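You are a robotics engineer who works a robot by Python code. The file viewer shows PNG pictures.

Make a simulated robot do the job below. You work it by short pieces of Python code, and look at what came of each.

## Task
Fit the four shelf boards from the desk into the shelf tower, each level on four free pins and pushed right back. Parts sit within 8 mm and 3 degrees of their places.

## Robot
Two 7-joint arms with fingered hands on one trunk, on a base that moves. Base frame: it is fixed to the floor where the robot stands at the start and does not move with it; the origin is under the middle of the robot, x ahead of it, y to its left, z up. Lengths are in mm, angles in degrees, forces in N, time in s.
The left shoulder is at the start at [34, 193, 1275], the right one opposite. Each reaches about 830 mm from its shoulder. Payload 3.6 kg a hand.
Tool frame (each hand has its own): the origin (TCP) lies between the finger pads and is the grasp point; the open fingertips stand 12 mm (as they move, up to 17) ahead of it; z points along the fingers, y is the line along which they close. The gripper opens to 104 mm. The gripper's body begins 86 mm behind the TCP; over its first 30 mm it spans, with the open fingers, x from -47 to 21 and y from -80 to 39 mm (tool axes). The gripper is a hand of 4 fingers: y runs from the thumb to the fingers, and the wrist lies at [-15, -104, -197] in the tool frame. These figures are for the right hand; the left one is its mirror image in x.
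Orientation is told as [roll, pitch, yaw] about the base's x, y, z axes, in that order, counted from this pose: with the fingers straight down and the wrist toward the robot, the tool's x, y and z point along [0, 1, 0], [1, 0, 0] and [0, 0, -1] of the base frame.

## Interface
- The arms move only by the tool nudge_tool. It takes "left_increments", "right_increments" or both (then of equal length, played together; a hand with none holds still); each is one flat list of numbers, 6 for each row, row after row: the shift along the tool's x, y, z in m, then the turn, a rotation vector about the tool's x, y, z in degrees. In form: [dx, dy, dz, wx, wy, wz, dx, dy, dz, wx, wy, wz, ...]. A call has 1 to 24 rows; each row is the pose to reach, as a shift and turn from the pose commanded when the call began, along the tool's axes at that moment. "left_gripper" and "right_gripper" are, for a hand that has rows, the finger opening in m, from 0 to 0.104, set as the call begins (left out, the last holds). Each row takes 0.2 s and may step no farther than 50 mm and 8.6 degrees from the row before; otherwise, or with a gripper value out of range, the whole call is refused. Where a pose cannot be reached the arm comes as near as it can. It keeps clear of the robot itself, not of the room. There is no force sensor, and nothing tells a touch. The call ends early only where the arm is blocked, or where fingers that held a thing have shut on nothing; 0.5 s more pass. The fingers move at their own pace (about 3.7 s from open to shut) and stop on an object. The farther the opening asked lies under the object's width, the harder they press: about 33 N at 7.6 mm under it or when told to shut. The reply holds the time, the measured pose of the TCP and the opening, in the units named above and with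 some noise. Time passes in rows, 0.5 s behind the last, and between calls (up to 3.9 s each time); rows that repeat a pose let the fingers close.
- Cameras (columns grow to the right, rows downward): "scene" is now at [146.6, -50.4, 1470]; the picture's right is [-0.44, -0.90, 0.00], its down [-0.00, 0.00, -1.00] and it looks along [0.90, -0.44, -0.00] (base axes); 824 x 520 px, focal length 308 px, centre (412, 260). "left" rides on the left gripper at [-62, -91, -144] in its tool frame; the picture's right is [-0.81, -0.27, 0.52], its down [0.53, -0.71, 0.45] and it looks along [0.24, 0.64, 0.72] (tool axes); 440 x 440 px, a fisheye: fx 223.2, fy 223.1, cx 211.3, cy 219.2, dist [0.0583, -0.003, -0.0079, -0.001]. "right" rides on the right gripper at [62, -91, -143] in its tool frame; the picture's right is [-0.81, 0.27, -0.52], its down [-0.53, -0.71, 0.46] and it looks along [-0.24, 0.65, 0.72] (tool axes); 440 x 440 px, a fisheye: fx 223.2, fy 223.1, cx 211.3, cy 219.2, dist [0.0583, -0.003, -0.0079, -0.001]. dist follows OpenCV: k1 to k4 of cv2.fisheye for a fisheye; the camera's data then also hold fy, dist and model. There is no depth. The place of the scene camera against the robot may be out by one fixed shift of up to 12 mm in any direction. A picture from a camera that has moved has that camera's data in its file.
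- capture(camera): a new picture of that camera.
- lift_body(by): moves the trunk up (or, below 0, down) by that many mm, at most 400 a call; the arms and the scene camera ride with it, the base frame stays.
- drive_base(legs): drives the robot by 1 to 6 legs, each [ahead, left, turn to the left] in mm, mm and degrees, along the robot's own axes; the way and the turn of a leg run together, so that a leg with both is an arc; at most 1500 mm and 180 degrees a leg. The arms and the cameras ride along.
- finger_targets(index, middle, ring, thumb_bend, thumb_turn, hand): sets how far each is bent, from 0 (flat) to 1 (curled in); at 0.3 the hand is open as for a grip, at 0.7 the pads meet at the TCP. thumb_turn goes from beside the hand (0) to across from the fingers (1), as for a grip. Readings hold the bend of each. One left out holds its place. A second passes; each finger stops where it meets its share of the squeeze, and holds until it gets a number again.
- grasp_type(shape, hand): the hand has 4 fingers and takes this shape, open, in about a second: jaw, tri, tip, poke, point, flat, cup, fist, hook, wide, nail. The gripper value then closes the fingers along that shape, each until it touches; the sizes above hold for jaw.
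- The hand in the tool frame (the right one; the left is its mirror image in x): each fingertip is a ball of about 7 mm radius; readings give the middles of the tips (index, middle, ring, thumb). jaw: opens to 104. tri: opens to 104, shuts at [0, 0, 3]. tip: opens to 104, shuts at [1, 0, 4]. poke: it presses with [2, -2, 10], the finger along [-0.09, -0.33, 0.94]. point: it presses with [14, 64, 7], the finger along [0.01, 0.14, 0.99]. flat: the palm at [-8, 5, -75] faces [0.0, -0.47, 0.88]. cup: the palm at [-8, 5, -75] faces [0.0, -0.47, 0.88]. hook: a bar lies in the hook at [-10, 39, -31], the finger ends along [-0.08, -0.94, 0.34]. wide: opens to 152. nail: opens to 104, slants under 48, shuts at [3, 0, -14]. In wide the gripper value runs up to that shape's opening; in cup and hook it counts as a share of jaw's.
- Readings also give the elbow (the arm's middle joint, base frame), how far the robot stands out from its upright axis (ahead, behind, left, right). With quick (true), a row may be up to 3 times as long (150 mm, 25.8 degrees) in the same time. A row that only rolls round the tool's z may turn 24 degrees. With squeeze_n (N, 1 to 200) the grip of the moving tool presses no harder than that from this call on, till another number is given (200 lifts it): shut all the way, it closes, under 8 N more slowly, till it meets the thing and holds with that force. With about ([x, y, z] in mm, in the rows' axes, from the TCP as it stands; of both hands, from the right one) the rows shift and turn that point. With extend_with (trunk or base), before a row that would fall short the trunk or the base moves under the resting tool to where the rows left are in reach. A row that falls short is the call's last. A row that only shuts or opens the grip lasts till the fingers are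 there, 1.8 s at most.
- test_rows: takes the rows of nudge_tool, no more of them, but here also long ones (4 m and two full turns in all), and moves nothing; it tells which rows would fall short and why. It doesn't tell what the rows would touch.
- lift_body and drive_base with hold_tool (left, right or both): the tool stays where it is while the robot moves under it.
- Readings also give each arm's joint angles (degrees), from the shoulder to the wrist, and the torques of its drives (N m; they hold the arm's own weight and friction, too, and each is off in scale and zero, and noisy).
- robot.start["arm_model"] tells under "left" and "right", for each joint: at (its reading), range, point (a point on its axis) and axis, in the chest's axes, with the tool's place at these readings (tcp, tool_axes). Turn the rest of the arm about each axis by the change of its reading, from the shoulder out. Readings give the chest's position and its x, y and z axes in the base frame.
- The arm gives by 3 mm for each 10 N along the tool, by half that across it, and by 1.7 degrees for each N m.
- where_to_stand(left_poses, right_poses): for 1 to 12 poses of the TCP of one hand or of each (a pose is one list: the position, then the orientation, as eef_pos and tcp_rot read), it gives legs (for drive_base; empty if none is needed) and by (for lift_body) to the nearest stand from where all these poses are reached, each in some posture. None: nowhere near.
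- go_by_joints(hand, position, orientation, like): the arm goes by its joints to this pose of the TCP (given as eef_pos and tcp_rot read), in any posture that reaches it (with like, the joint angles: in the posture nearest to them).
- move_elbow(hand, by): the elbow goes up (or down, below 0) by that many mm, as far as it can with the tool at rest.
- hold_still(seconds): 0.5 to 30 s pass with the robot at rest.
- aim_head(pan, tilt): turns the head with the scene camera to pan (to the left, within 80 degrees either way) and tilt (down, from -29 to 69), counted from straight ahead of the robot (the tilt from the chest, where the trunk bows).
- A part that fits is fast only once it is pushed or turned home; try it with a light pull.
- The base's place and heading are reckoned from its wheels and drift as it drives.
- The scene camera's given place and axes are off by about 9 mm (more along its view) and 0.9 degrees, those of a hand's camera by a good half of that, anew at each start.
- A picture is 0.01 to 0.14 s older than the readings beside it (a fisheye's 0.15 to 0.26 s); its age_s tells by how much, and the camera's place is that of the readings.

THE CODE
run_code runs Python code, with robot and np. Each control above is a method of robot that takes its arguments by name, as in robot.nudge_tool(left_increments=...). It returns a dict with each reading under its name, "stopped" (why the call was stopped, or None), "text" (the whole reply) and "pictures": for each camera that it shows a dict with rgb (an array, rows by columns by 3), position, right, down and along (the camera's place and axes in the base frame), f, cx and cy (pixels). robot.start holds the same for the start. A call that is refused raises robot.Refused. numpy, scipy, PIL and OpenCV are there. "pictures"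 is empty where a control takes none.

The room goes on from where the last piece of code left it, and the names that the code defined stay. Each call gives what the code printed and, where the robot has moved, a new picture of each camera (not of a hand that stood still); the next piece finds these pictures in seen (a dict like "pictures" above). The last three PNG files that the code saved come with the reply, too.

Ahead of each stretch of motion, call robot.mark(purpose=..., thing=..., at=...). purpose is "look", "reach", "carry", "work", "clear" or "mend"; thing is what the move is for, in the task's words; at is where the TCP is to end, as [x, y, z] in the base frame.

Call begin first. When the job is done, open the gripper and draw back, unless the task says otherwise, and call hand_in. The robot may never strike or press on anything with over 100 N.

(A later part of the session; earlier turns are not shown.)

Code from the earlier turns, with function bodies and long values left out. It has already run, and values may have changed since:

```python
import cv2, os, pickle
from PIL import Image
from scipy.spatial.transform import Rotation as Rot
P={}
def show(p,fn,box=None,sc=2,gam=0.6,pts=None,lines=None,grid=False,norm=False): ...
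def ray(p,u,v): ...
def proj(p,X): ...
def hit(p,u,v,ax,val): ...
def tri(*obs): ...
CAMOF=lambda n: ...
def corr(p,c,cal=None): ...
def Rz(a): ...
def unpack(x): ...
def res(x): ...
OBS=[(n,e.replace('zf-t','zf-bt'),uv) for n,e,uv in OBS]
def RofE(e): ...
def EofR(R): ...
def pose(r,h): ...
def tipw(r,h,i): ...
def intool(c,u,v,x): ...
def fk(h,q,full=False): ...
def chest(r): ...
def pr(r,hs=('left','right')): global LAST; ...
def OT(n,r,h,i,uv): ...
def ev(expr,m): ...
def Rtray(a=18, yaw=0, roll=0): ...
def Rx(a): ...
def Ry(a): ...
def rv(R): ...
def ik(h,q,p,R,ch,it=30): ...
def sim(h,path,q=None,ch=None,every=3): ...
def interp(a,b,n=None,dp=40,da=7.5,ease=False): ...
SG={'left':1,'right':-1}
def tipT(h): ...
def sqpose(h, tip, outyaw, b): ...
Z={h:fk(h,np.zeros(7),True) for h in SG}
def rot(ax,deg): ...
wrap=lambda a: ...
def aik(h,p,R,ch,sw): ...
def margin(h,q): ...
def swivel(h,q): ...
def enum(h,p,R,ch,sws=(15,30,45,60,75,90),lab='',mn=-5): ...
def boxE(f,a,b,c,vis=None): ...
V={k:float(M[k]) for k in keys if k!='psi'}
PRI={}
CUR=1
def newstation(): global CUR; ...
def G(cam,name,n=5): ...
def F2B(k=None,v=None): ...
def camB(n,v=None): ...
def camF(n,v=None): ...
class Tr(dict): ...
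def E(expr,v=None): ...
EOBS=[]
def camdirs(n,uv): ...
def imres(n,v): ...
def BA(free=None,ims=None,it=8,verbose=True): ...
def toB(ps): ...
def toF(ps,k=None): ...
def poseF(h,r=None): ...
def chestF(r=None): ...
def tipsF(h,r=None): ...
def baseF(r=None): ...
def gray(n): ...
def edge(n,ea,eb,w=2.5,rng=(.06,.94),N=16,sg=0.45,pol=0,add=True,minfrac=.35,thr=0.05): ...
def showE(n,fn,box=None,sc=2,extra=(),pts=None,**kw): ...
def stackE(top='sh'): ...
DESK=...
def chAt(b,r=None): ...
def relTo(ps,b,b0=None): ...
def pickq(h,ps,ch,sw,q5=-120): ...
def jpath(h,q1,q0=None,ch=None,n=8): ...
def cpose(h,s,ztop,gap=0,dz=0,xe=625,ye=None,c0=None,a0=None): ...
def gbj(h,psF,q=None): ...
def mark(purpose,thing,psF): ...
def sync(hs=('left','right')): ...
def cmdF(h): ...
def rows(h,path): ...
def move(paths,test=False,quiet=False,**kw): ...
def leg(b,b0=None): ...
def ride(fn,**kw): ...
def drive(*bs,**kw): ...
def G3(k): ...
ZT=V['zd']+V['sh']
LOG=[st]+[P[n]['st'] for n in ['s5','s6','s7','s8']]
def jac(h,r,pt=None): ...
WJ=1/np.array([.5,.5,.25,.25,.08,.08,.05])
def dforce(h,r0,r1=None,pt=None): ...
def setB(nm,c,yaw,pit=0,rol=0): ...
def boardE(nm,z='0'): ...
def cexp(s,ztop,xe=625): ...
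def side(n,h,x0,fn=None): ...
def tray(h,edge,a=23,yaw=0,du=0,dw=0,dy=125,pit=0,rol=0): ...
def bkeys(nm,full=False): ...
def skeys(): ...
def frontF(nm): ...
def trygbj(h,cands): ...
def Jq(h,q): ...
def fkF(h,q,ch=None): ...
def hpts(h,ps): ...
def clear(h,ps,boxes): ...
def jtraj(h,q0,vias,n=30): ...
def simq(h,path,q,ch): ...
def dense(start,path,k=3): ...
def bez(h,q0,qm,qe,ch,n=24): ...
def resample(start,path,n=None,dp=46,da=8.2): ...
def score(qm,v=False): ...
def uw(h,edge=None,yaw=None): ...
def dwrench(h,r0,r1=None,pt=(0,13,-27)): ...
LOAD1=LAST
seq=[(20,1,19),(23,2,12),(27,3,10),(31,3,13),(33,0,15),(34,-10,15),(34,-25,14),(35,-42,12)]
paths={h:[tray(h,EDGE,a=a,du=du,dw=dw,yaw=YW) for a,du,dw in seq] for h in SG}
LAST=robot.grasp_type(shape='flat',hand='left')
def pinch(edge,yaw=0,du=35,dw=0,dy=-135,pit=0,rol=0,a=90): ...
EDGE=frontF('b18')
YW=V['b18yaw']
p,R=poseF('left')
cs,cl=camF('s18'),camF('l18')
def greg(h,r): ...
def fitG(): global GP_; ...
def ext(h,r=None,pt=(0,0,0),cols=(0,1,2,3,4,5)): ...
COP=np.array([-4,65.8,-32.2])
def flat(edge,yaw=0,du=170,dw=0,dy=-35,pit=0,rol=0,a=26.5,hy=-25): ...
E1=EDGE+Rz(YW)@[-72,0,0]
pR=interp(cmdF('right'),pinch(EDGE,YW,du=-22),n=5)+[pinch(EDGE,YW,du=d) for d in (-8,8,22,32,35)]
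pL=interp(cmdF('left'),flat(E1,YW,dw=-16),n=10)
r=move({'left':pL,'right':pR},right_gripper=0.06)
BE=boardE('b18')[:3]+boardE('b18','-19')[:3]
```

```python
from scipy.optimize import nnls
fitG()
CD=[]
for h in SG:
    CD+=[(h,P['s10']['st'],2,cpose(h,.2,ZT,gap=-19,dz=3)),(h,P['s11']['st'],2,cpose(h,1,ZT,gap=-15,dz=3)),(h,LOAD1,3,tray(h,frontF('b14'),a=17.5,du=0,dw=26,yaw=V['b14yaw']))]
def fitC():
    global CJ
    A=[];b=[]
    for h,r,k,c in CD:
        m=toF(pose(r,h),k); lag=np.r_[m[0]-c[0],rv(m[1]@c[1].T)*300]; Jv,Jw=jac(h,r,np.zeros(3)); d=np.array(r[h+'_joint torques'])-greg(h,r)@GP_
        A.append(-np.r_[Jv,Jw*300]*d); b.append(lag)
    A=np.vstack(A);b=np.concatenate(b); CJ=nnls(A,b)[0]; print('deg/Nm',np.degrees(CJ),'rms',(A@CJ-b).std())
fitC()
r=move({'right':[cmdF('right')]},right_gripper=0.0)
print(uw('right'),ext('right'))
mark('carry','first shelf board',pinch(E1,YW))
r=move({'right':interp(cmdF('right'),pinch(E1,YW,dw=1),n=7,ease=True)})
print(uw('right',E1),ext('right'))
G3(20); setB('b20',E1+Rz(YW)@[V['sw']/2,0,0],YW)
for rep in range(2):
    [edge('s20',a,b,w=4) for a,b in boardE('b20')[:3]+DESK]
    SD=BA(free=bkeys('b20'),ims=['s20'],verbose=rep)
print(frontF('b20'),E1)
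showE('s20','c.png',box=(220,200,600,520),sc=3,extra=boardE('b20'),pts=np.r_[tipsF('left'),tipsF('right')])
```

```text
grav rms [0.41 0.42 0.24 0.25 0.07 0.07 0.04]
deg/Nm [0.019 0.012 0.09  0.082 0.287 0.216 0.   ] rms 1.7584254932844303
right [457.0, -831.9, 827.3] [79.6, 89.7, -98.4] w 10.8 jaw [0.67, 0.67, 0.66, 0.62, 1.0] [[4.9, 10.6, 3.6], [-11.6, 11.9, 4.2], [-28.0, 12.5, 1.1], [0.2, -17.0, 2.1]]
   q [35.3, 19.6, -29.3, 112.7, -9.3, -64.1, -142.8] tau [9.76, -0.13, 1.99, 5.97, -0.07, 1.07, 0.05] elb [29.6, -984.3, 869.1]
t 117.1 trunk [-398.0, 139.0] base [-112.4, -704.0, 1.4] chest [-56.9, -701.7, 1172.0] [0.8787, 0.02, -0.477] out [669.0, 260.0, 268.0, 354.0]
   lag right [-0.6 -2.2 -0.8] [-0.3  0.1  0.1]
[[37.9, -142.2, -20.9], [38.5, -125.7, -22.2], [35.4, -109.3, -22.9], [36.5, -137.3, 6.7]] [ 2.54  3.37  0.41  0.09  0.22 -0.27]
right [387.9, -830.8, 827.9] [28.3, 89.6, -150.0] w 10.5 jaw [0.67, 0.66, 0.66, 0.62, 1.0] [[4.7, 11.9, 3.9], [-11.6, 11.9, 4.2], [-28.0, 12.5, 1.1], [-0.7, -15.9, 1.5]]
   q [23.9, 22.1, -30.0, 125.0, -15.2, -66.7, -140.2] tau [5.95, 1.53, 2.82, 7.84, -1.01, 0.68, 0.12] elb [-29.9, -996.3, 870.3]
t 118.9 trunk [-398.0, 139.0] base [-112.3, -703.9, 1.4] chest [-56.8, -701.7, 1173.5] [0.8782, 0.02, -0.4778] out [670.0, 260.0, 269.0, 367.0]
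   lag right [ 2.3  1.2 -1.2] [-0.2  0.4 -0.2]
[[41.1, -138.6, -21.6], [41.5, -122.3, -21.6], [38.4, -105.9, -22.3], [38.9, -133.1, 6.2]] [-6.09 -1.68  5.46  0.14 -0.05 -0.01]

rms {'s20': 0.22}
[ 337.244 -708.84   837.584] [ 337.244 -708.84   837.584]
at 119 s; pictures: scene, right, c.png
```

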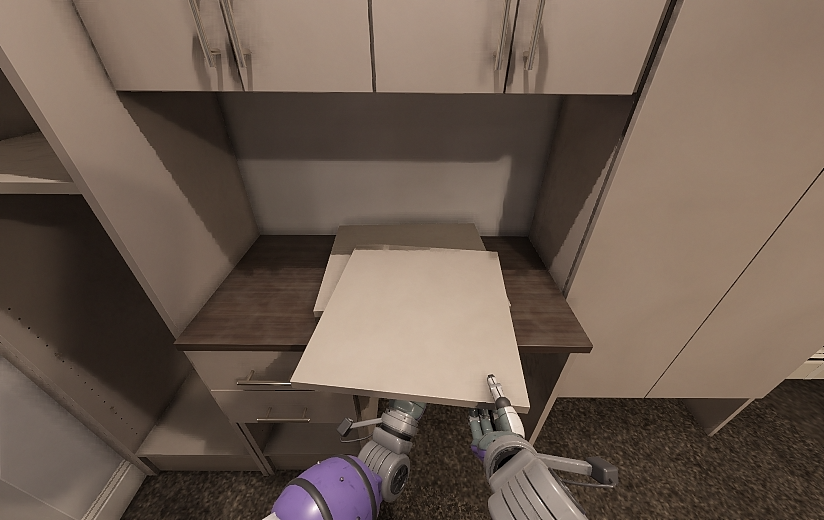

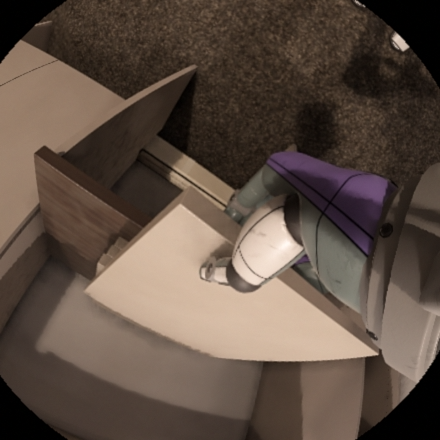

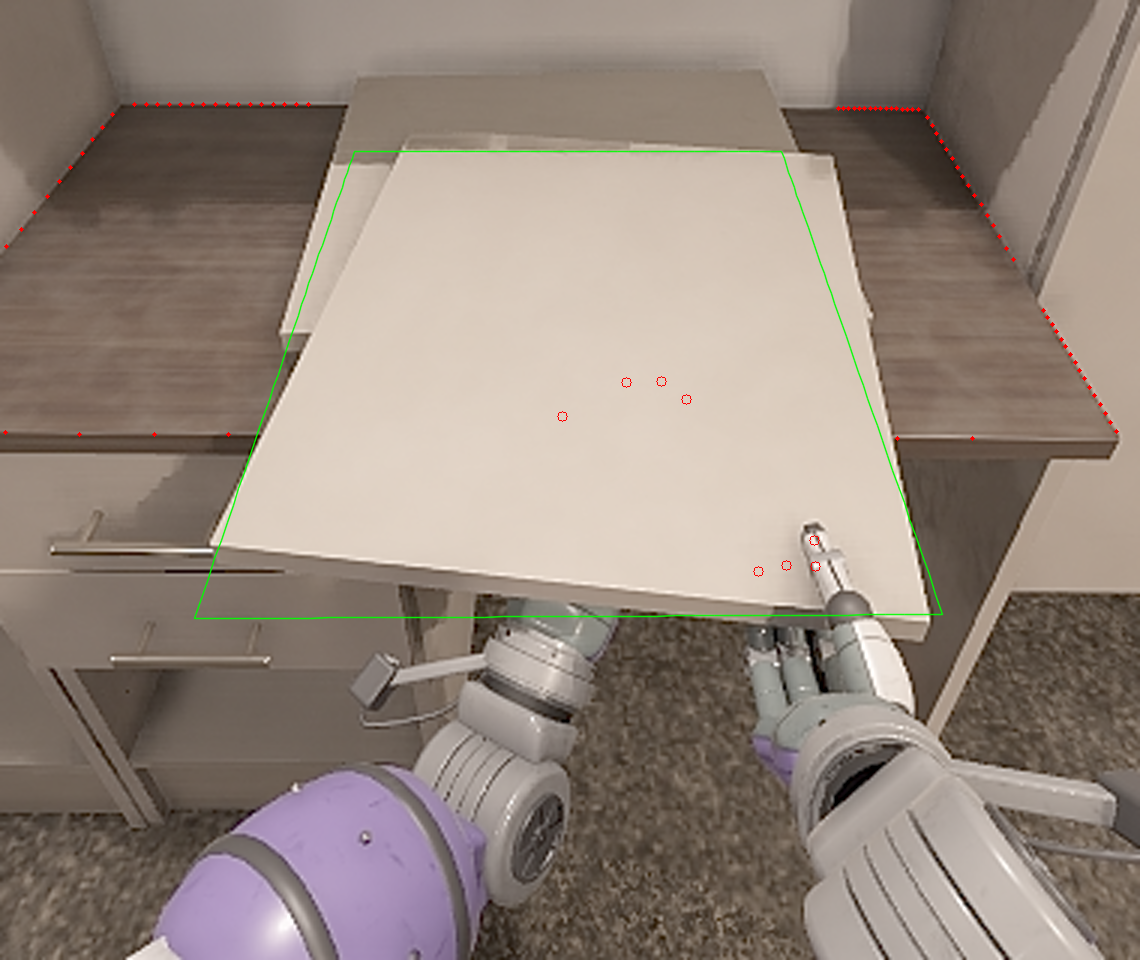

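```python
def initB(nm,n,FL,FR,z):
    c=camF(n); a=hit(c,*FL,2,z); b=hit(c,*FR,2,z); yw=np.degrees(np.arctan2(b[0]-a[0],a[1]-b[1])); setB(nm,(a+b)/2+Rz(yw)@[V['sw']/2,0,0],yw); print('width',np.linalg.norm(a-b))
initB('b20','s20',(290.5,381),(529,405.5),ZT)
for rep in range(2):
    print([edge('s20',a,b,w=3) for a,b in boardE('b20')[:3]])
    SD=BA(free=bkeys('b20'),ims=['s20'],verbose=rep)
E1=frontF('b20'); YW1=V['b20yaw']; print(E1,YW1)
pR=poseF('right'); rel=Rz(YW1).T@(pR[0]-E1); print('pinch in board',rel)
def fitC():
    global CJ
    A=[];b=[]
    for h,r,k,c in CD:
        m=toF(pose(r,h),k); lag=np.r_[m[0]-c[0],rv(m[1]@c[1].T)*300]; Jv,Jw=jac(h,r,np.zeros(3)); d=np.array(r[h+'_joint torques'])-greg(h,r)@GP_
        A.append(-np.r_[Jv,Jw*300]*d); b.append(lag)
    A=np.vstack(A);b=np.concatenate(b); CJ=nnls(A,b)[0]; print('deg/Nm',np.degrees(CJ),'rms',(A@CJ-b).std()); return (A@CJ-b).reshape(-1,6).round(1)
print(fitC())
DU=158; DY=rel[1]*(1-(DU-rel[0])/(V['sw']/2-rel[0])); print(DY)
fl=flat(E1,YW1,du=DU,dy=DY); print(fl[0]+np.array(LAST['left_fingertips'])@fl[1].T)
def sag(h,ps,F,pt,ch=None,q=None):
    """pose to command so that the hand sits at ps while it bears the upward force F at tool point pt"""
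    ch=ch or chestF(); q=ik(h,LAST[h+'_joint angles'] if q is None else q,*ps,ch)[0]; pp,RR,pts,axs=fk(h,q,True); cR=ch[1]
    tau=(cR@np.cross(axs,pp+RR@pt-pts).T).T@[0,0,F]/1000; dq=CJ*tau
    return ps[0]+cR@np.cross(axs,pp-pts).T@dq,Rot.from_rotvec(cR@axs.T@dq).as_matrix()@ps[1]
s_=sag('left',fl,32,COP); print(s_[0]-fl[0],np.degrees(rv(s_[1]@fl[1].T)))
```

```text
width 381.9896264895406
[(15, 0.69), (16, -0.07), (15, 0.23)]
[(15, -0.0), (16, -0.14), (15, 0.14)]
b20x=572.54±0.6 b20y=-725.23±0.5 b20yaw=-6.13±0.2
rms {'s20': 0.2}
[ 356.202 -701.998  837.584] -6.130558181533312
pinch in board [  34.912 -137.248   -9.684]
deg/Nm [0.019 0.012 0.09  0.082 0.287 0.216 0.   ] rms 1.7584254932844303
[[ 0.6 -0.4 -1.6  1.5  2.3  0.8]
 [-0.   1.7  1.8 -2.1  0.4  0.1]
 [-1.1  0.9  0.6 -0.7 -5.8  0.4]
 [-0.5  1.4  0.5  0.4  0.1 -2.1]
 [-0.3  0.   2.  -1.9 -3.  -2.4]
 [ 0.4 -0.5  0.1 -0.4 -5.   0.3]]
-44.766321925945384
[[ 538.69  -772.61   811.151]
 [ 536.576 -797.735  811.387]
 [ 517.752 -811.6    811.824]
 [ 515.228 -724.094  808.64 ]]
[-1.485  0.386 15.684] [-1.597 -2.34   0.021]
at 119 s; pictures: none, as the robot has not moved
```

```python
def bframe(edge,yaw=0,pit=0,rol=0): return np.array(edge,float),Rz(yaw)@Ry(pit)@Rx(rol)
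def inv(a): return -a[1].T@a[0],a[1].T
def mul(a,b): return a[0]+a[1]@b[0],a[1]@b[1]
B1=bframe(E1,YW1); REL={'left':mul(inv(B1),fl),'right':mul(inv(B1),(poseF('right')[0]*[1,1,0]+[0,0,ZT-9.5],cmdF('right')[1]))}
FS={'left':32,'right':-10}; PT={'left':COP,'right':np.zeros(3)}
def hold(h,B,k=1,ch=None): return sag(h,mul(B,REL[h]),FS[h]*k,PT[h],ch)
up=lambda B,d:(B[0]+np.array(d,float),B[1])
pL=interp(cmdF('left'),up(fl,[0,0,-9]),n=3)+[up(fl,[0,0,-2])]; pR=interp(cmdF('right'),hold('right',B1,0),n=4)
seq=[(.3,0),(.6,0),(.9,1),(1,6),(1,13),(1,20),(1,25)]
paths={'left':pL+[hold('left',up(B1,[0,0,z]),k) for k,z in seq],'right':pR+[hold('right',up(B1,[0,0,z]),k) for k,z in seq]}
r=move(paths); BC=up(B1,[0,0,25])
def status(B):
    for h in SG:
        d=mul(B,REL[h]); m=poseF(h); print(h,'off',(m[0]-d[0]).round(1),np.degrees(rv(m[1]@d[1].T)).round(1),'F',ext(h,pt=PT[h]),'tips',((tipsF(h)-B[0])@B[1]).round(1).tolist())
status(BC)
def setBf(nm,B):
    e=Rot.from_matrix(B[1]).as_euler('ZYX',degrees=True); setB(nm,B[0]+B[1]@[V['sw']/2,0,0],*e)
def getBf(nm): return bframe(frontF(nm),V[nm+'yaw'],V[nm+'pit'],V[nm+'rol'])
G3(21); setBf('b21',BC); BE=boardE('b21')+boardE('b21','-19')
showE('s21','c.png',box=(220,200,600,520),sc=3,extra=boardE('b21'),pts=np.r_[tipsF('left'),tipsF('right')])
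showE('l21','a.png',sc=2.5,extra=BE,gam=.45);showE('r21','b.png',sc=2.5,extra=BE)
```

```text
left [476.8, -727.4, 903.4] [179.5, 26.9, -29.9] w 0.1 flat [0.0, 0.0, 0.0, 0.7, 0.0] [[-12.6, 98.1, -27.6], [10.1, 108.4, -22.0], [31.6, 99.2, -26.4], [-41.4, 56.7, -48.7]]
   q [55.9, 10.1, -60.9, 62.5, -130.9, -47.6, -19.3] tau [33.75, -10.7, 7.58, 20.44, -2.15, -8.73, -0.87] elb [110.6, -474.0, 891.5]
right [388.5, -830.1, 851.6] [0.0, 89.5, -178.2] w 10.2 jaw [0.7, 0.69, 0.69, 0.62, 1.0] [[4.7, 8.5, 3.4], [-10.8, 9.6, 3.6], [-26.9, 9.1, -0.1], [-0.8, -19.7, 3.0]]
   q [26.0, 22.3, -29.8, 128.7, -13.0, -71.7, -141.7] tau [2.14, 1.98, 0.99, 1.66, 0.58, -0.95, 0.14] elb [-19.9, -998.1, 865.6]
t 121.6 trunk [-398.0, 139.0] base [-112.4, -703.9, 1.4] chest [-55.7, -701.5, 1173.0] [0.8778, 0.02, -0.4785] out [668.0, 260.0, 301.0, 368.0]
   lag left [  0.5   1.9 -15.1] [1.4 3.  0.1]
   lag right [2.1 0.3 3.6] [ 0.  -0.4 -0.1]
left off [-1.1  3.2  1.6] [-0.2  0.6  0.3] F [-5.44 -3.26 36.66 -0.31  0.89  2.13] tips [[187.7, -46.9, -28.3], [188.9, -72.4, -27.8], [170.6, -87.7, -27.4], [157.5, -1.3, -28.6]]
right off [ 0.6  0.7 -1.5] [-0.   0.5 -0.1] F [-0.25  0.38 -8.54 -0.09  0.17 -0.27] tips [[39.3, -140.8, -19.5], [37.7, -125.4, -20.6], [32.1, -109.8, -20.1], [38.5, -135.3, 8.7]]
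at 122 s; pictures: scene, right, left, c.png, a.png, b.png
```

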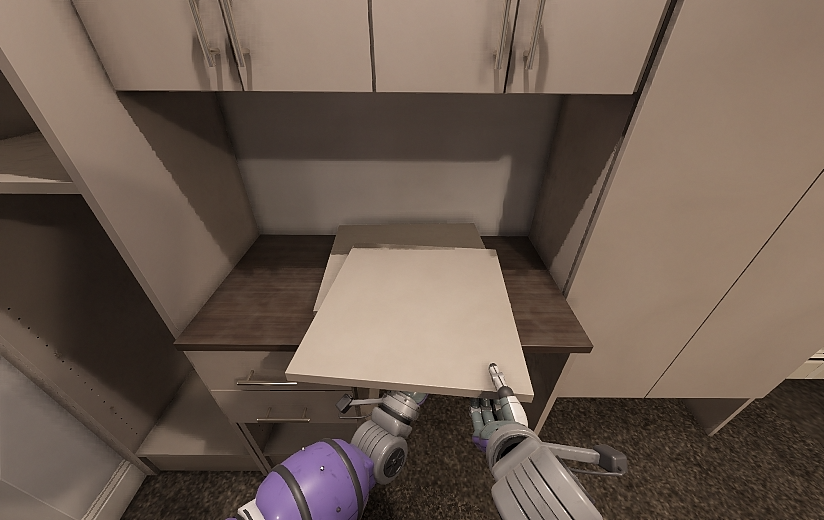

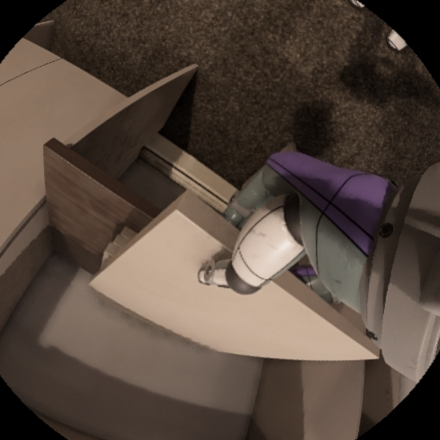

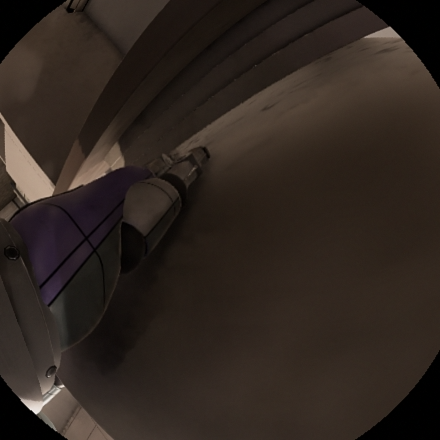

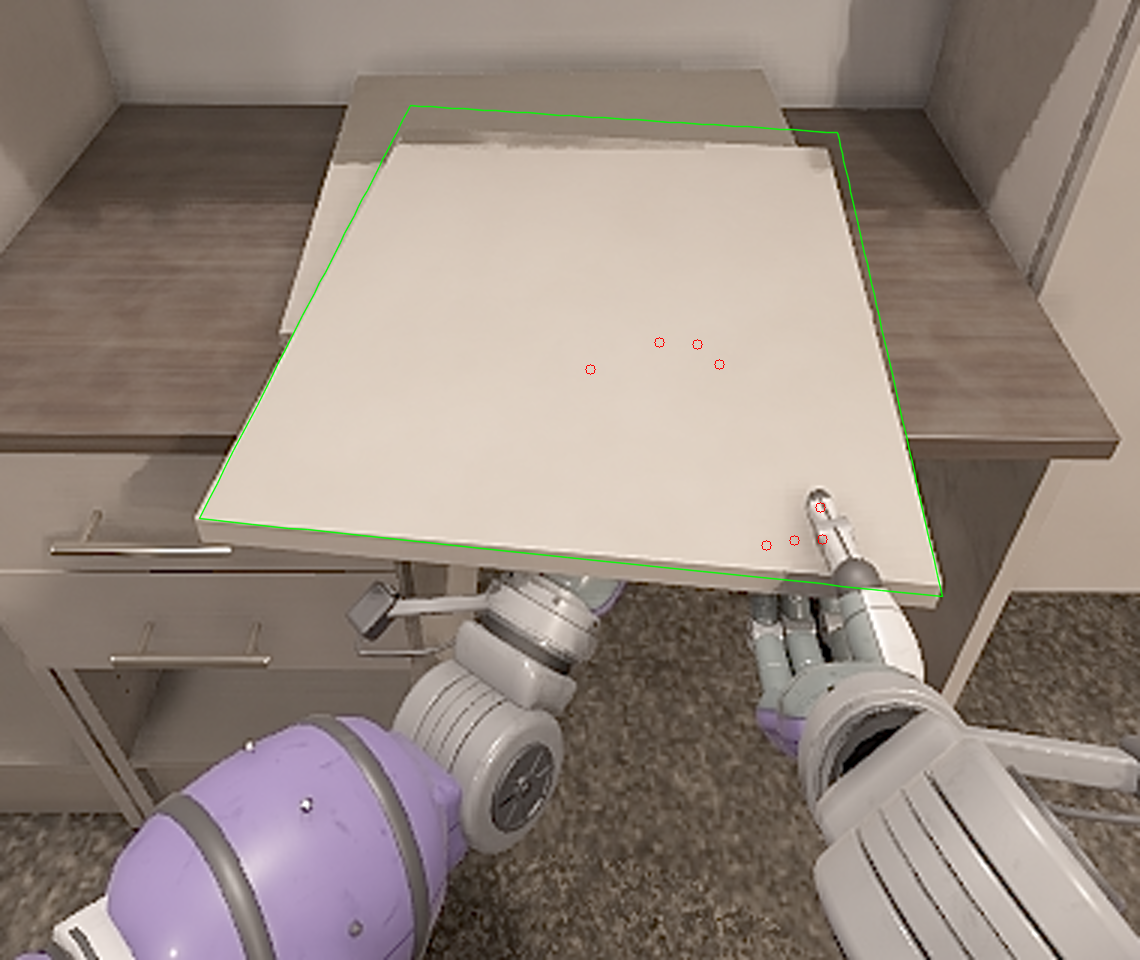

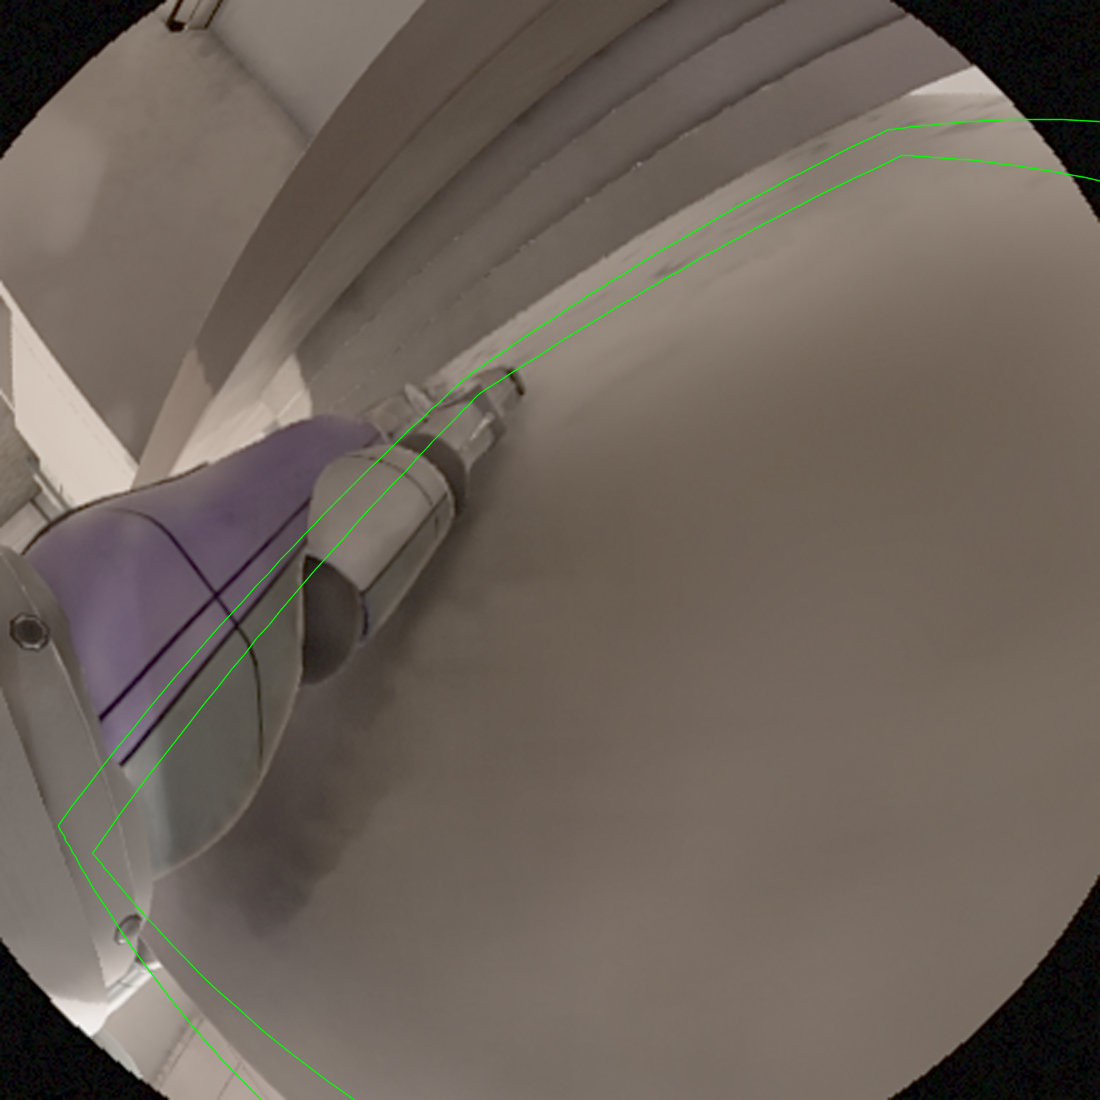

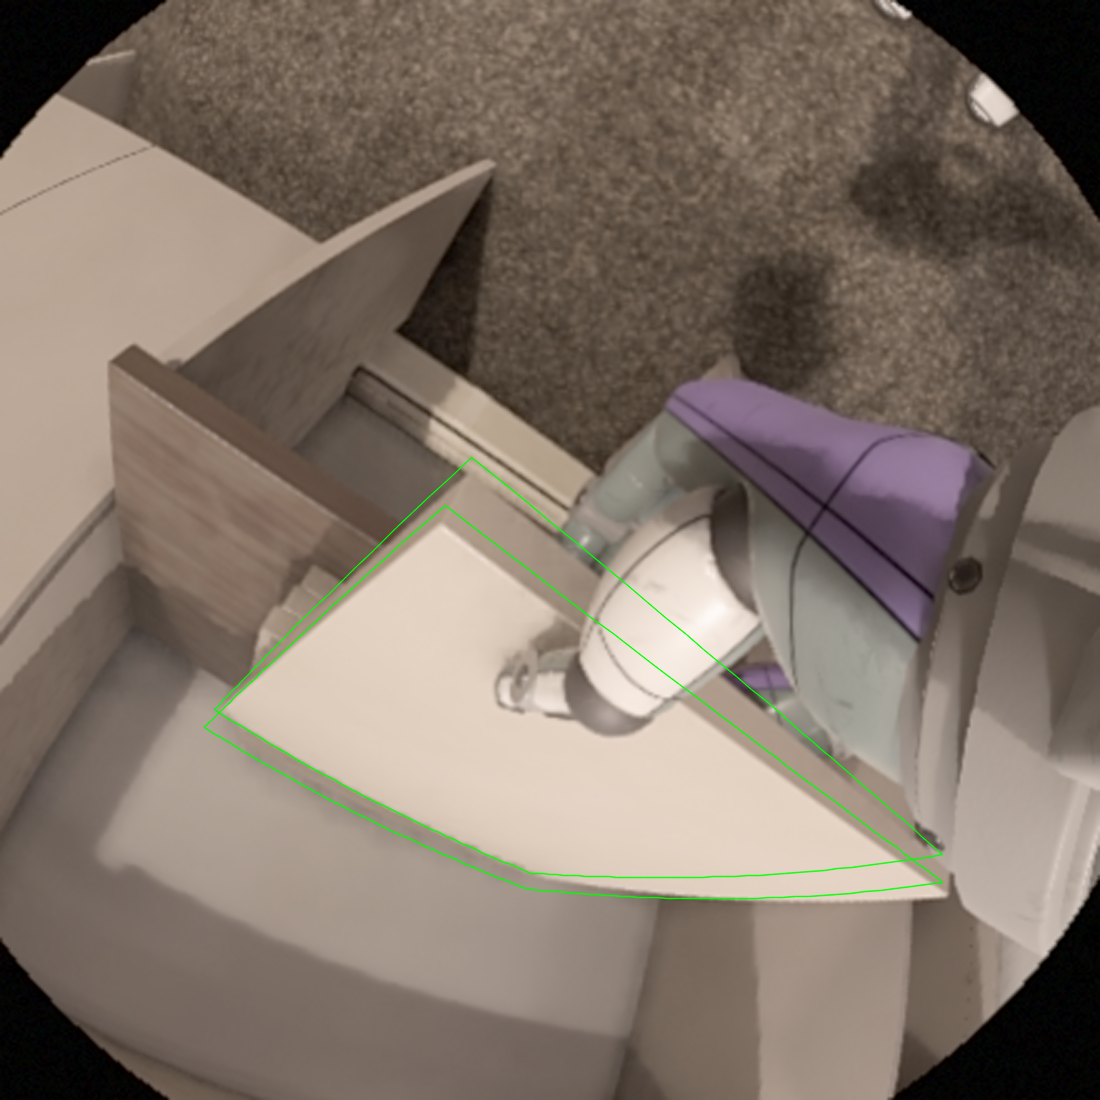

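```python
def fitboard(k,pts=None,ws=(5,3,2),edges=None,extra_free=(),verbose=True):
    nm=f'b{k}'; s,l,r_=f's{k}',f'l{k}',f'r{k}'; T_=boardE(nm); Bt=boardE(nm,'-19')
    for kk,sg in zip(bkeys(nm,True),(15,15,4,15,4,4)): PRI[kk]=(V[kk],sg)
    cn=dict(FL='-sw/2,sd/2,0',FR='-sw/2,-sd/2,0',RL='sw/2,sd/2,0',RR='sw/2,-sd/2,0')
    if pts:
        n0=len(OBS)
        for (im,c),uv in pts.items(): OBS.append((im+str(k),f"B('{nm}',{cn[c]})",uv))
        BA(free=bkeys(nm,True),ims=sorted(set(im+str(k) for im,c in pts)),verbose=False,it=25); del OBS[n0:]
    edges=edges or [(s,T_[0]),(s,T_[1]),(s,T_[2]),(r_,T_[0]),(r_,T_[1]),(r_,T_[2]),(r_,T_[3])]
    for w in ws:
        EOBS[:]=[o for o in EOBS if f"'{nm}'" not in o[1]]
        o=[edge(n,*e,w=w,N=24,minfrac=.25) for n,e in edges]
        SD=BA(free=bkeys(nm,True)+list(extra_free),ims=sorted(set(n for n,e in edges)),verbose=False)
    if verbose:
        print(o); print(nm,'front',frontF(nm).round(1),'ypr',[f"{V[nm+x]:.2f}±{SD[nm+x]:.2f}" for x in('yaw','pit','rol')],'corners',{c:E(f"B('{nm}',{e})").round(1).tolist() for c,e in cn.items()})
    return getBf(nm)
BM=fitboard(21,pts={('r','FR'):(177,209),('r','RR'):(90,284),('r','FL'):(378.5,358),('s','FL'):(285.5,373),('s','FR'):(533.5,394.5)})
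BE=boardE('b21')+boardE('b21','-19')
showE('s21','c.png',box=(220,200,600,520),sc=3,extra=boardE('b21'))
showE('l21','a.png',sc=2,extra=BE,gam=.45);showE('r21','b.png',sc=2.5,extra=BE)
status(BM)
```

```text
[(23, -0.14), (24, 0.32), (24, -0.17), (21, 0.03), (24, -0.36), (24, 0.06), (24, 0.13)]
b21 front [ 354.1 -701.6  869.6] ypr ['-5.51±0.12', '3.55±0.14', '0.45±0.14'] corners {'FL': [372.6, -510.6, 871.0], 'FR': [335.6, -892.6, 868.1], 'RL': [805.0, -552.3, 844.1], 'RR': [767.9, -934.3, 841.1]}
left off [-1.6  2.1  2.2] [-1.  -2.9 -0.3] F [-5.44 -3.26 36.66 -0.31  0.89  2.13] tips [[191.1, -49.3, -23.1], [192.0, -74.8, -22.3], [173.6, -89.9, -22.9], [161.5, -3.4, -25.6]]
right off [ 1.9 -0.1 -5.2] [-0.8 -3.  -0.7] F [-0.25  0.38 -8.54 -0.09  0.17 -0.27] tips [[41.5, -141.6, -22.9], [40.1, -126.2, -24.2], [34.6, -110.5, -24.1], [39.0, -135.9, 5.2]]
at 122 s; pictures: c.png, a.png, b.png
```

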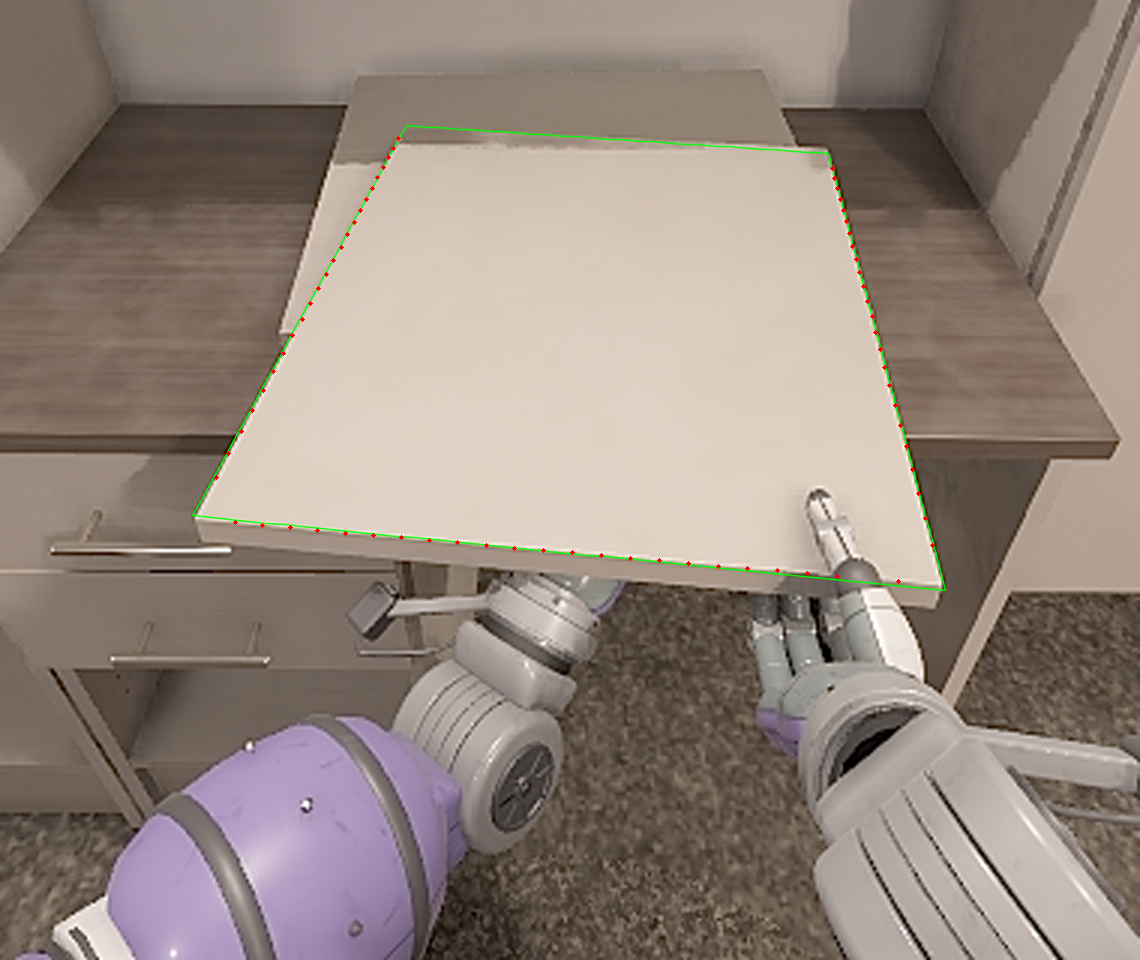

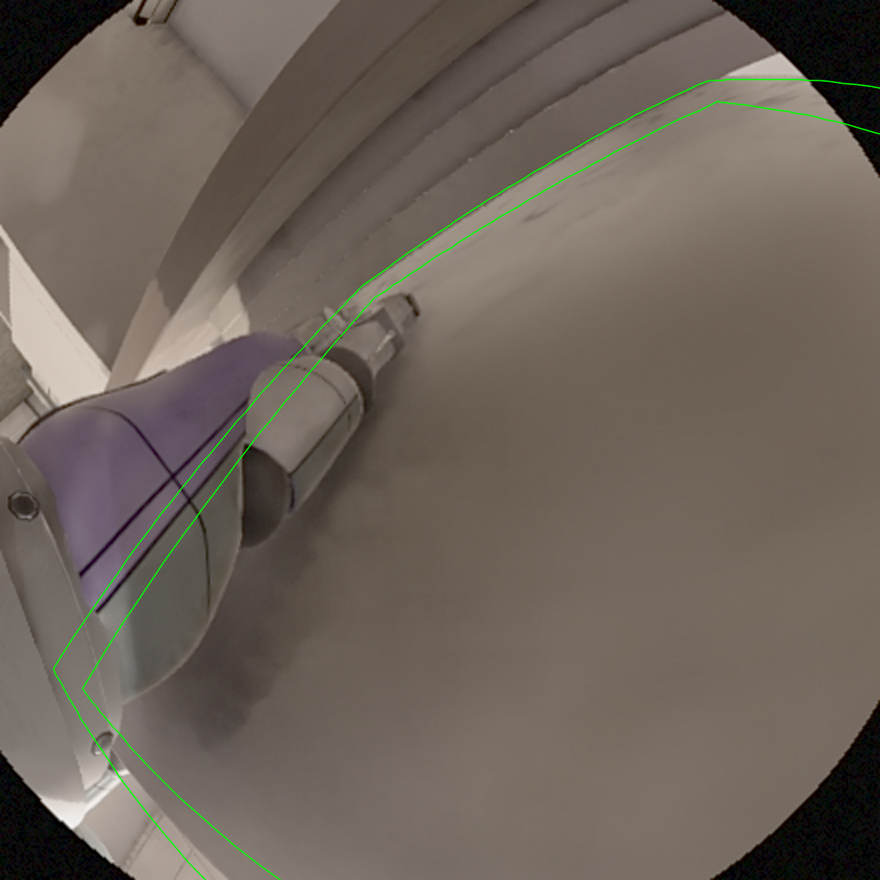

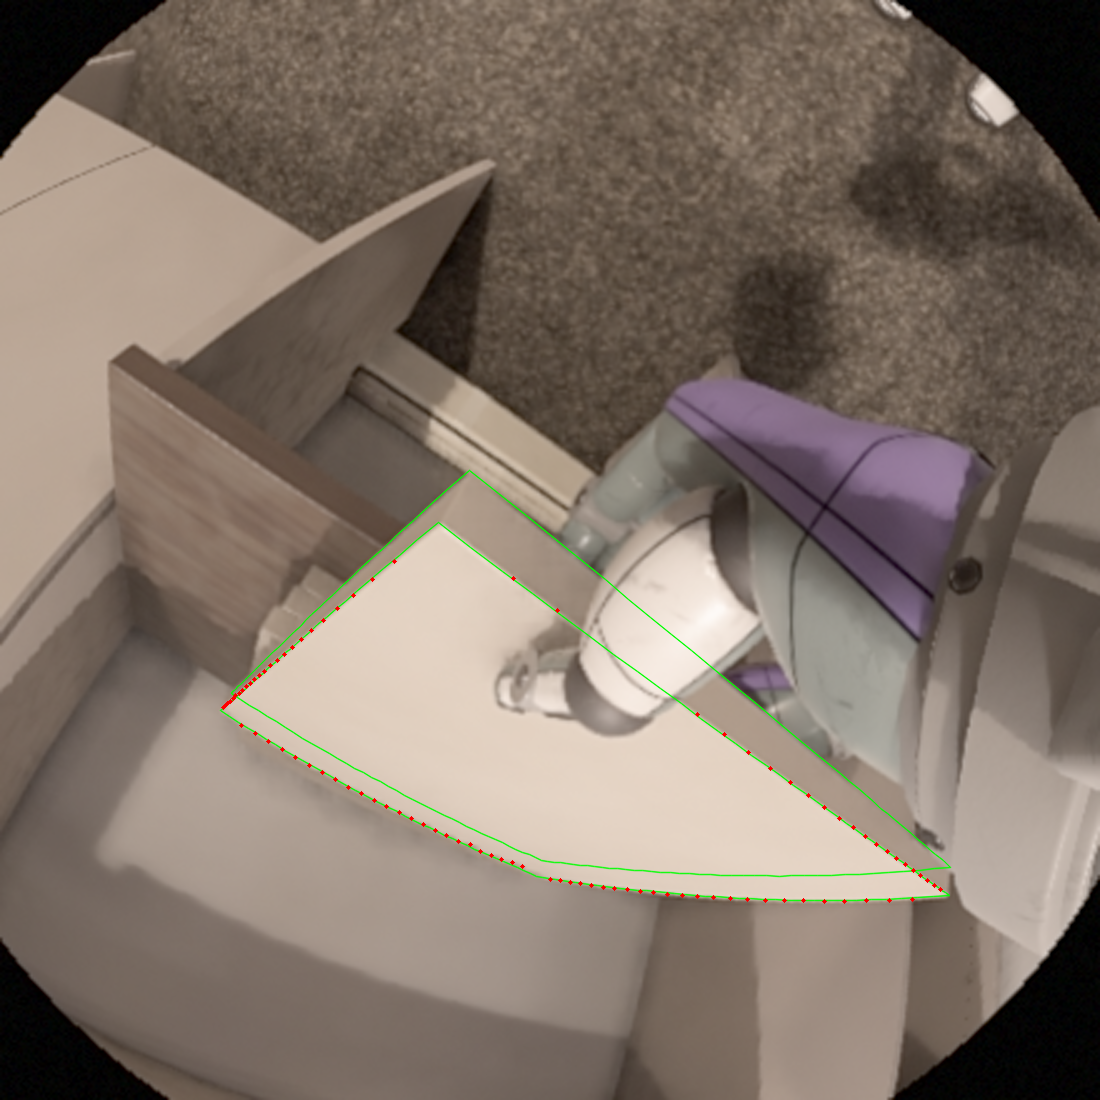

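```python
def regrip(BM):
    global BC
    BC=BM
    for h in SG:
        m=poseF(h); REL[h]=mul(inv(BM),m); s_=sag(h,m,FS[h],PT[h]); c=cmdF(h); RES[h]=(c[0]-s_[0],c[1]@s_[1].T)
    print('resid',{h:(RES[h][0].round(1).tolist(),np.degrees(rv(RES[h][1])).round(1).tolist()) for h in SG})
def hold(h,B,k=1,ch=None):
    s_=sag(h,mul(B,REL[h]),FS[h]*k,PT[h],ch); return s_[0]+RES[h][0]*k,Rot.from_rotvec(rv(RES[h][1])*k).as_matrix()@s_[1]
RES={}
CD+=[(h,LAST,CUR,cmdF(h)) for h in SG]; fitC(); FS.update(left=33,right=-9)
regrip(BM)
def carry(Bs,**kw):
    global BC
    r=move({h:[hold(h,B) for B in Bs] for h in SG},**kw)
    if r: BC=Bs[-1]; status(BC)
    return r
r=carry(interp(BC,bframe([356,-704,880]),n=7,ease=True))
G3(22); setBf('b22',BC); BM=fitboard(22)
YT=(V['yL']+V['yR'])/2
def chModel(b,x,z,pit): return Rz(b[2])@[x,0,z]+[b[0],b[1],0],Rz(b[2])@Ry(pit)
for h in SG:
    q=LAST[h+'_joint angles']; ch=chModel([-400,YT,0],14,1280,15.7)
    Bs=interp(bframe([80,YT,980]),bframe([90,YT,1385]),n=9); q=sim(h,[mul(B,REL[h]) for B in Bs],q,ch,every=4)
    Bs=interp(Bs[-1],bframe([220,YT,1385]),n=4); q=sim(h,[mul(B,REL[h]) for B in Bs],q,ch,every=4)
```

```text
deg/Nm [0.026 0.023 0.058 0.057 0.289 0.203 0.019] rms 1.6877880238657876
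resid {'left': ([0.8, -2.2, -0.8], [-0.1, -0.6, -0.2]), 'right': ([-0.7, -0.6, 0.3], [-0.0, -0.3, 0.1])}
left [479.8, -719.9, 920.3] [-178.9, 23.7, -23.9] w 0.1 flat [0.0, 0.0, 0.01, 0.33, 0.02] [[-11.6, 95.7, -24.0], [9.8, 105.5, -19.5], [33.7, 96.1, -23.1], [-39.8, 56.1, -45.7]]
   q [55.2, 8.2, -57.9, 62.0, -130.5, -50.0, -24.8] tau [33.42, -11.45, 5.88, 20.48, -2.82, -8.33, -0.83] elb [110.2, -484.5, 892.0]
right [403.6, -829.4, 865.8] [164.1, 86.7, -8.7] w 9.2 jaw [0.7, 0.69, 0.69, 0.62, 1.0] [[7.1, 8.3, 3.9], [-10.8, 9.6, 3.6], [-27.6, 9.6, -0.6], [-1.0, -19.3, 3.3]]
   q [26.9, 25.9, -28.6, 127.9, -8.9, -65.0, -144.4] tau [3.43, 1.93, 0.98, 1.36, 0.59, -0.66, 0.03] elb [-12.7, -1019.0, 876.6]
t 123.5 trunk [-398.0, 139.0] base [-112.4, -703.9, 1.4] chest [-55.6, -701.2, 1173.2] [0.8785, 0.02, -0.4773] out [677.0, 260.0, 291.0, 388.0]
   lag left [  1.5   0.5 -15.6] [ 1.6  3.1 -0.1]
   lag right [0.9 0.6 4.2] [-0.  -0.6 -0.2]
left off [ 0.4 -1.5 -0.9] [ 0.4  0.  -0.2] F [-3.7  -5.76 33.2  -0.87 -0.02  2.12] tips [[190.2, -51.3, -19.9], [190.7, -75.3, -20.1], [171.4, -92.5, -20.1], [161.8, -6.4, -23.4]]
right off [-1.2  0.1  0.4] [-0.1 -0.2 -0.1] F [ 4.43  3.34 -8.66 -0.28  0.38 -0.58] tips [[41.1, -143.8, -22.2], [39.0, -126.1, -23.8], [33.0, -109.8, -24.3], [38.1, -135.6, 5.2]]
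[(23, 0.0), (24, 0.08), (22, 0.07), (22, 0.03), (24, -0.2), (24, -0.02), (19, 0.2)]
b22 front [ 355.  -705.8  876.6] ypr ['0.45±0.11', '-1.79±0.14', '-0.85±0.13'] corners {'FL': [353.6, -513.8, 873.7], 'FR': [356.4, -897.7, 879.4], 'RL': [788.5, -510.4, 887.3], 'RR': [791.3, -894.3, 893.0]}
left 0 [  50.    7.  -58.   59. -127.  -47.  -23.] err 0 0 elb [-180.  228. 1024.] wr [ 32.  55. 927.]
left 4 [  45.    1.  -31.   91. -107.  -10.  -60.] err 0 0 elb [-194.  205. 1014.] wr [  36.   55. 1107.]
left 8 [  57.  -22.   -9.   98. -160.   26.  -26.] err 1 0 elb [-156.   92. 1077.] wr [  41.   56. 1287.]
left 0 [  62.  -19.   -9.   89. -156.   21.  -26.] err 0 0 elb [-135.  106. 1093.] wr [  73.   55. 1287.]
left 3 [  82.   -7.  -24.   55. -137.   -2.  -23.] err 0 0 elb [ -73.  164. 1176.] wr [ 171.   55. 1287.]
right 0 [  26.   26.  -30.  124.   -1.  -71. -145.] err 0 0 elb [-290. -296.  997.] wr [ -85. -122. 1104.]
right 4 [  52.   21.  -24.  134.   14. -104. -150.] err 0 0 elb [-169. -271. 1052.] wr [ -80. -122. 1284.]
right 6 [  72.   23.  -26.  130.   27. -114. -144.] err 3 1 elb [-109. -279. 1133.] wr [ -78. -122. 1374.]
right 8 [  95.   29.  -34.  120.   45. -114. -134.] err 0 0 elb [ -87. -310. 1244.] wr [ -76. -122. 1464.]
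right 0 [  95.   29.  -36.  114.   43. -109. -137.] err 0 0 elb [ -85. -306. 1245.] wr [ -43. -122. 1464.]
right 3 [  98.   24.  -40.   90.   38.  -94. -147.] err 0 0 elb [ -73. -280. 1258.] wr [  54. -122. 1464.]
at 123 s; pictures: scene, right, left
```

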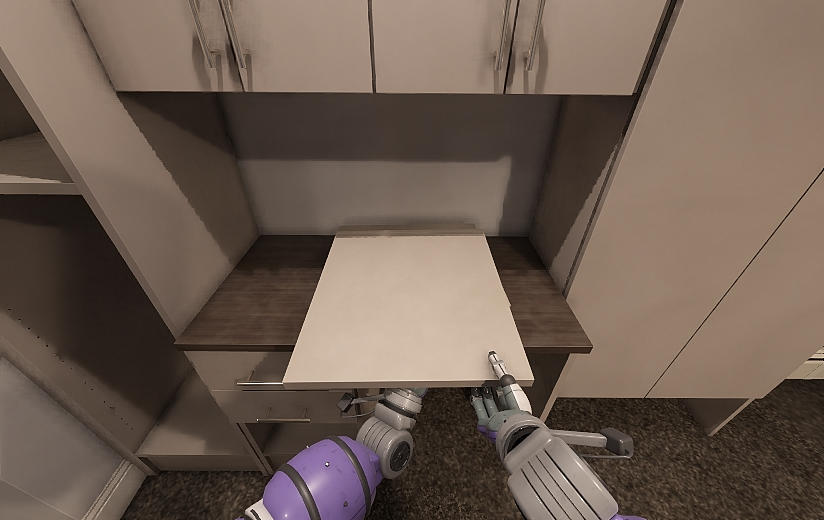

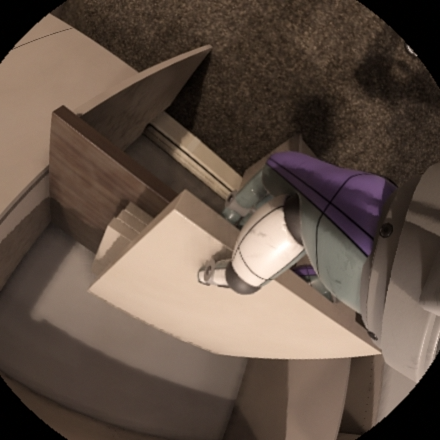

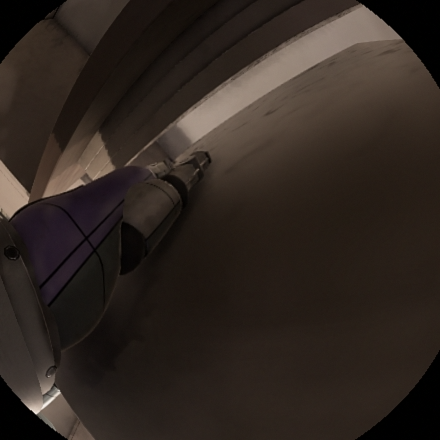

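```python
print(hit(camF('l7'),37,197,2,0),hit(camF('l13'),348,21,2,0),hit(camF('l7'),59,171,2,0),hit(camF('l7'),169,111,2,0),hit(camF('l7'),140,83,2,0))
def floor(n):
    c=camF(n); xs=np.arange(700,-1500,-4); ys=np.arange(900,-1500,-4); Y,X=np.meshgrid(ys,xs); q=np.nan_to_num(proj(c,np.c_[X.ravel(),Y.ravel(),0*X.ravel()]),nan=-9).reshape(*X.shape,2).astype(np.float32)
    im=(np.clip(cv2.remap(P[n]['rgb'],q[...,0],q[...,1],cv2.INTER_LINEAR)/255,0,1)**.6*255).astype(np.uint8).copy()
    for x in range(-1200,700,400): cv2.line(im,(0,(700-x)//4),(600,(700-x)//4),(0,150,0)); cv2.putText(im,str(x),(0,(700-x)//4),0,.4,(255,255,0))
    for y in range(-1200,900,400): cv2.line(im,((900-y)//4,0),((900-y)//4,550),(0,150,0)); cv2.putText(im,str(y),((900-y)//4,10),0,.4,(255,255,0))
    return im
Image.fromarray(np.vstack([np.hstack([floor('l13'),floor('l12')]),np.hstack([floor('l10'),floor('r14')])])).save('a.png')
```

```text
[-888.602  571.668    0.   ] [-893.788  590.623    0.   ] [-537.627  548.621    0.   ] [363.336 251.61    0.   ] [319.223 569.965   0.   ]
at 123 s; pictures: a.png
```

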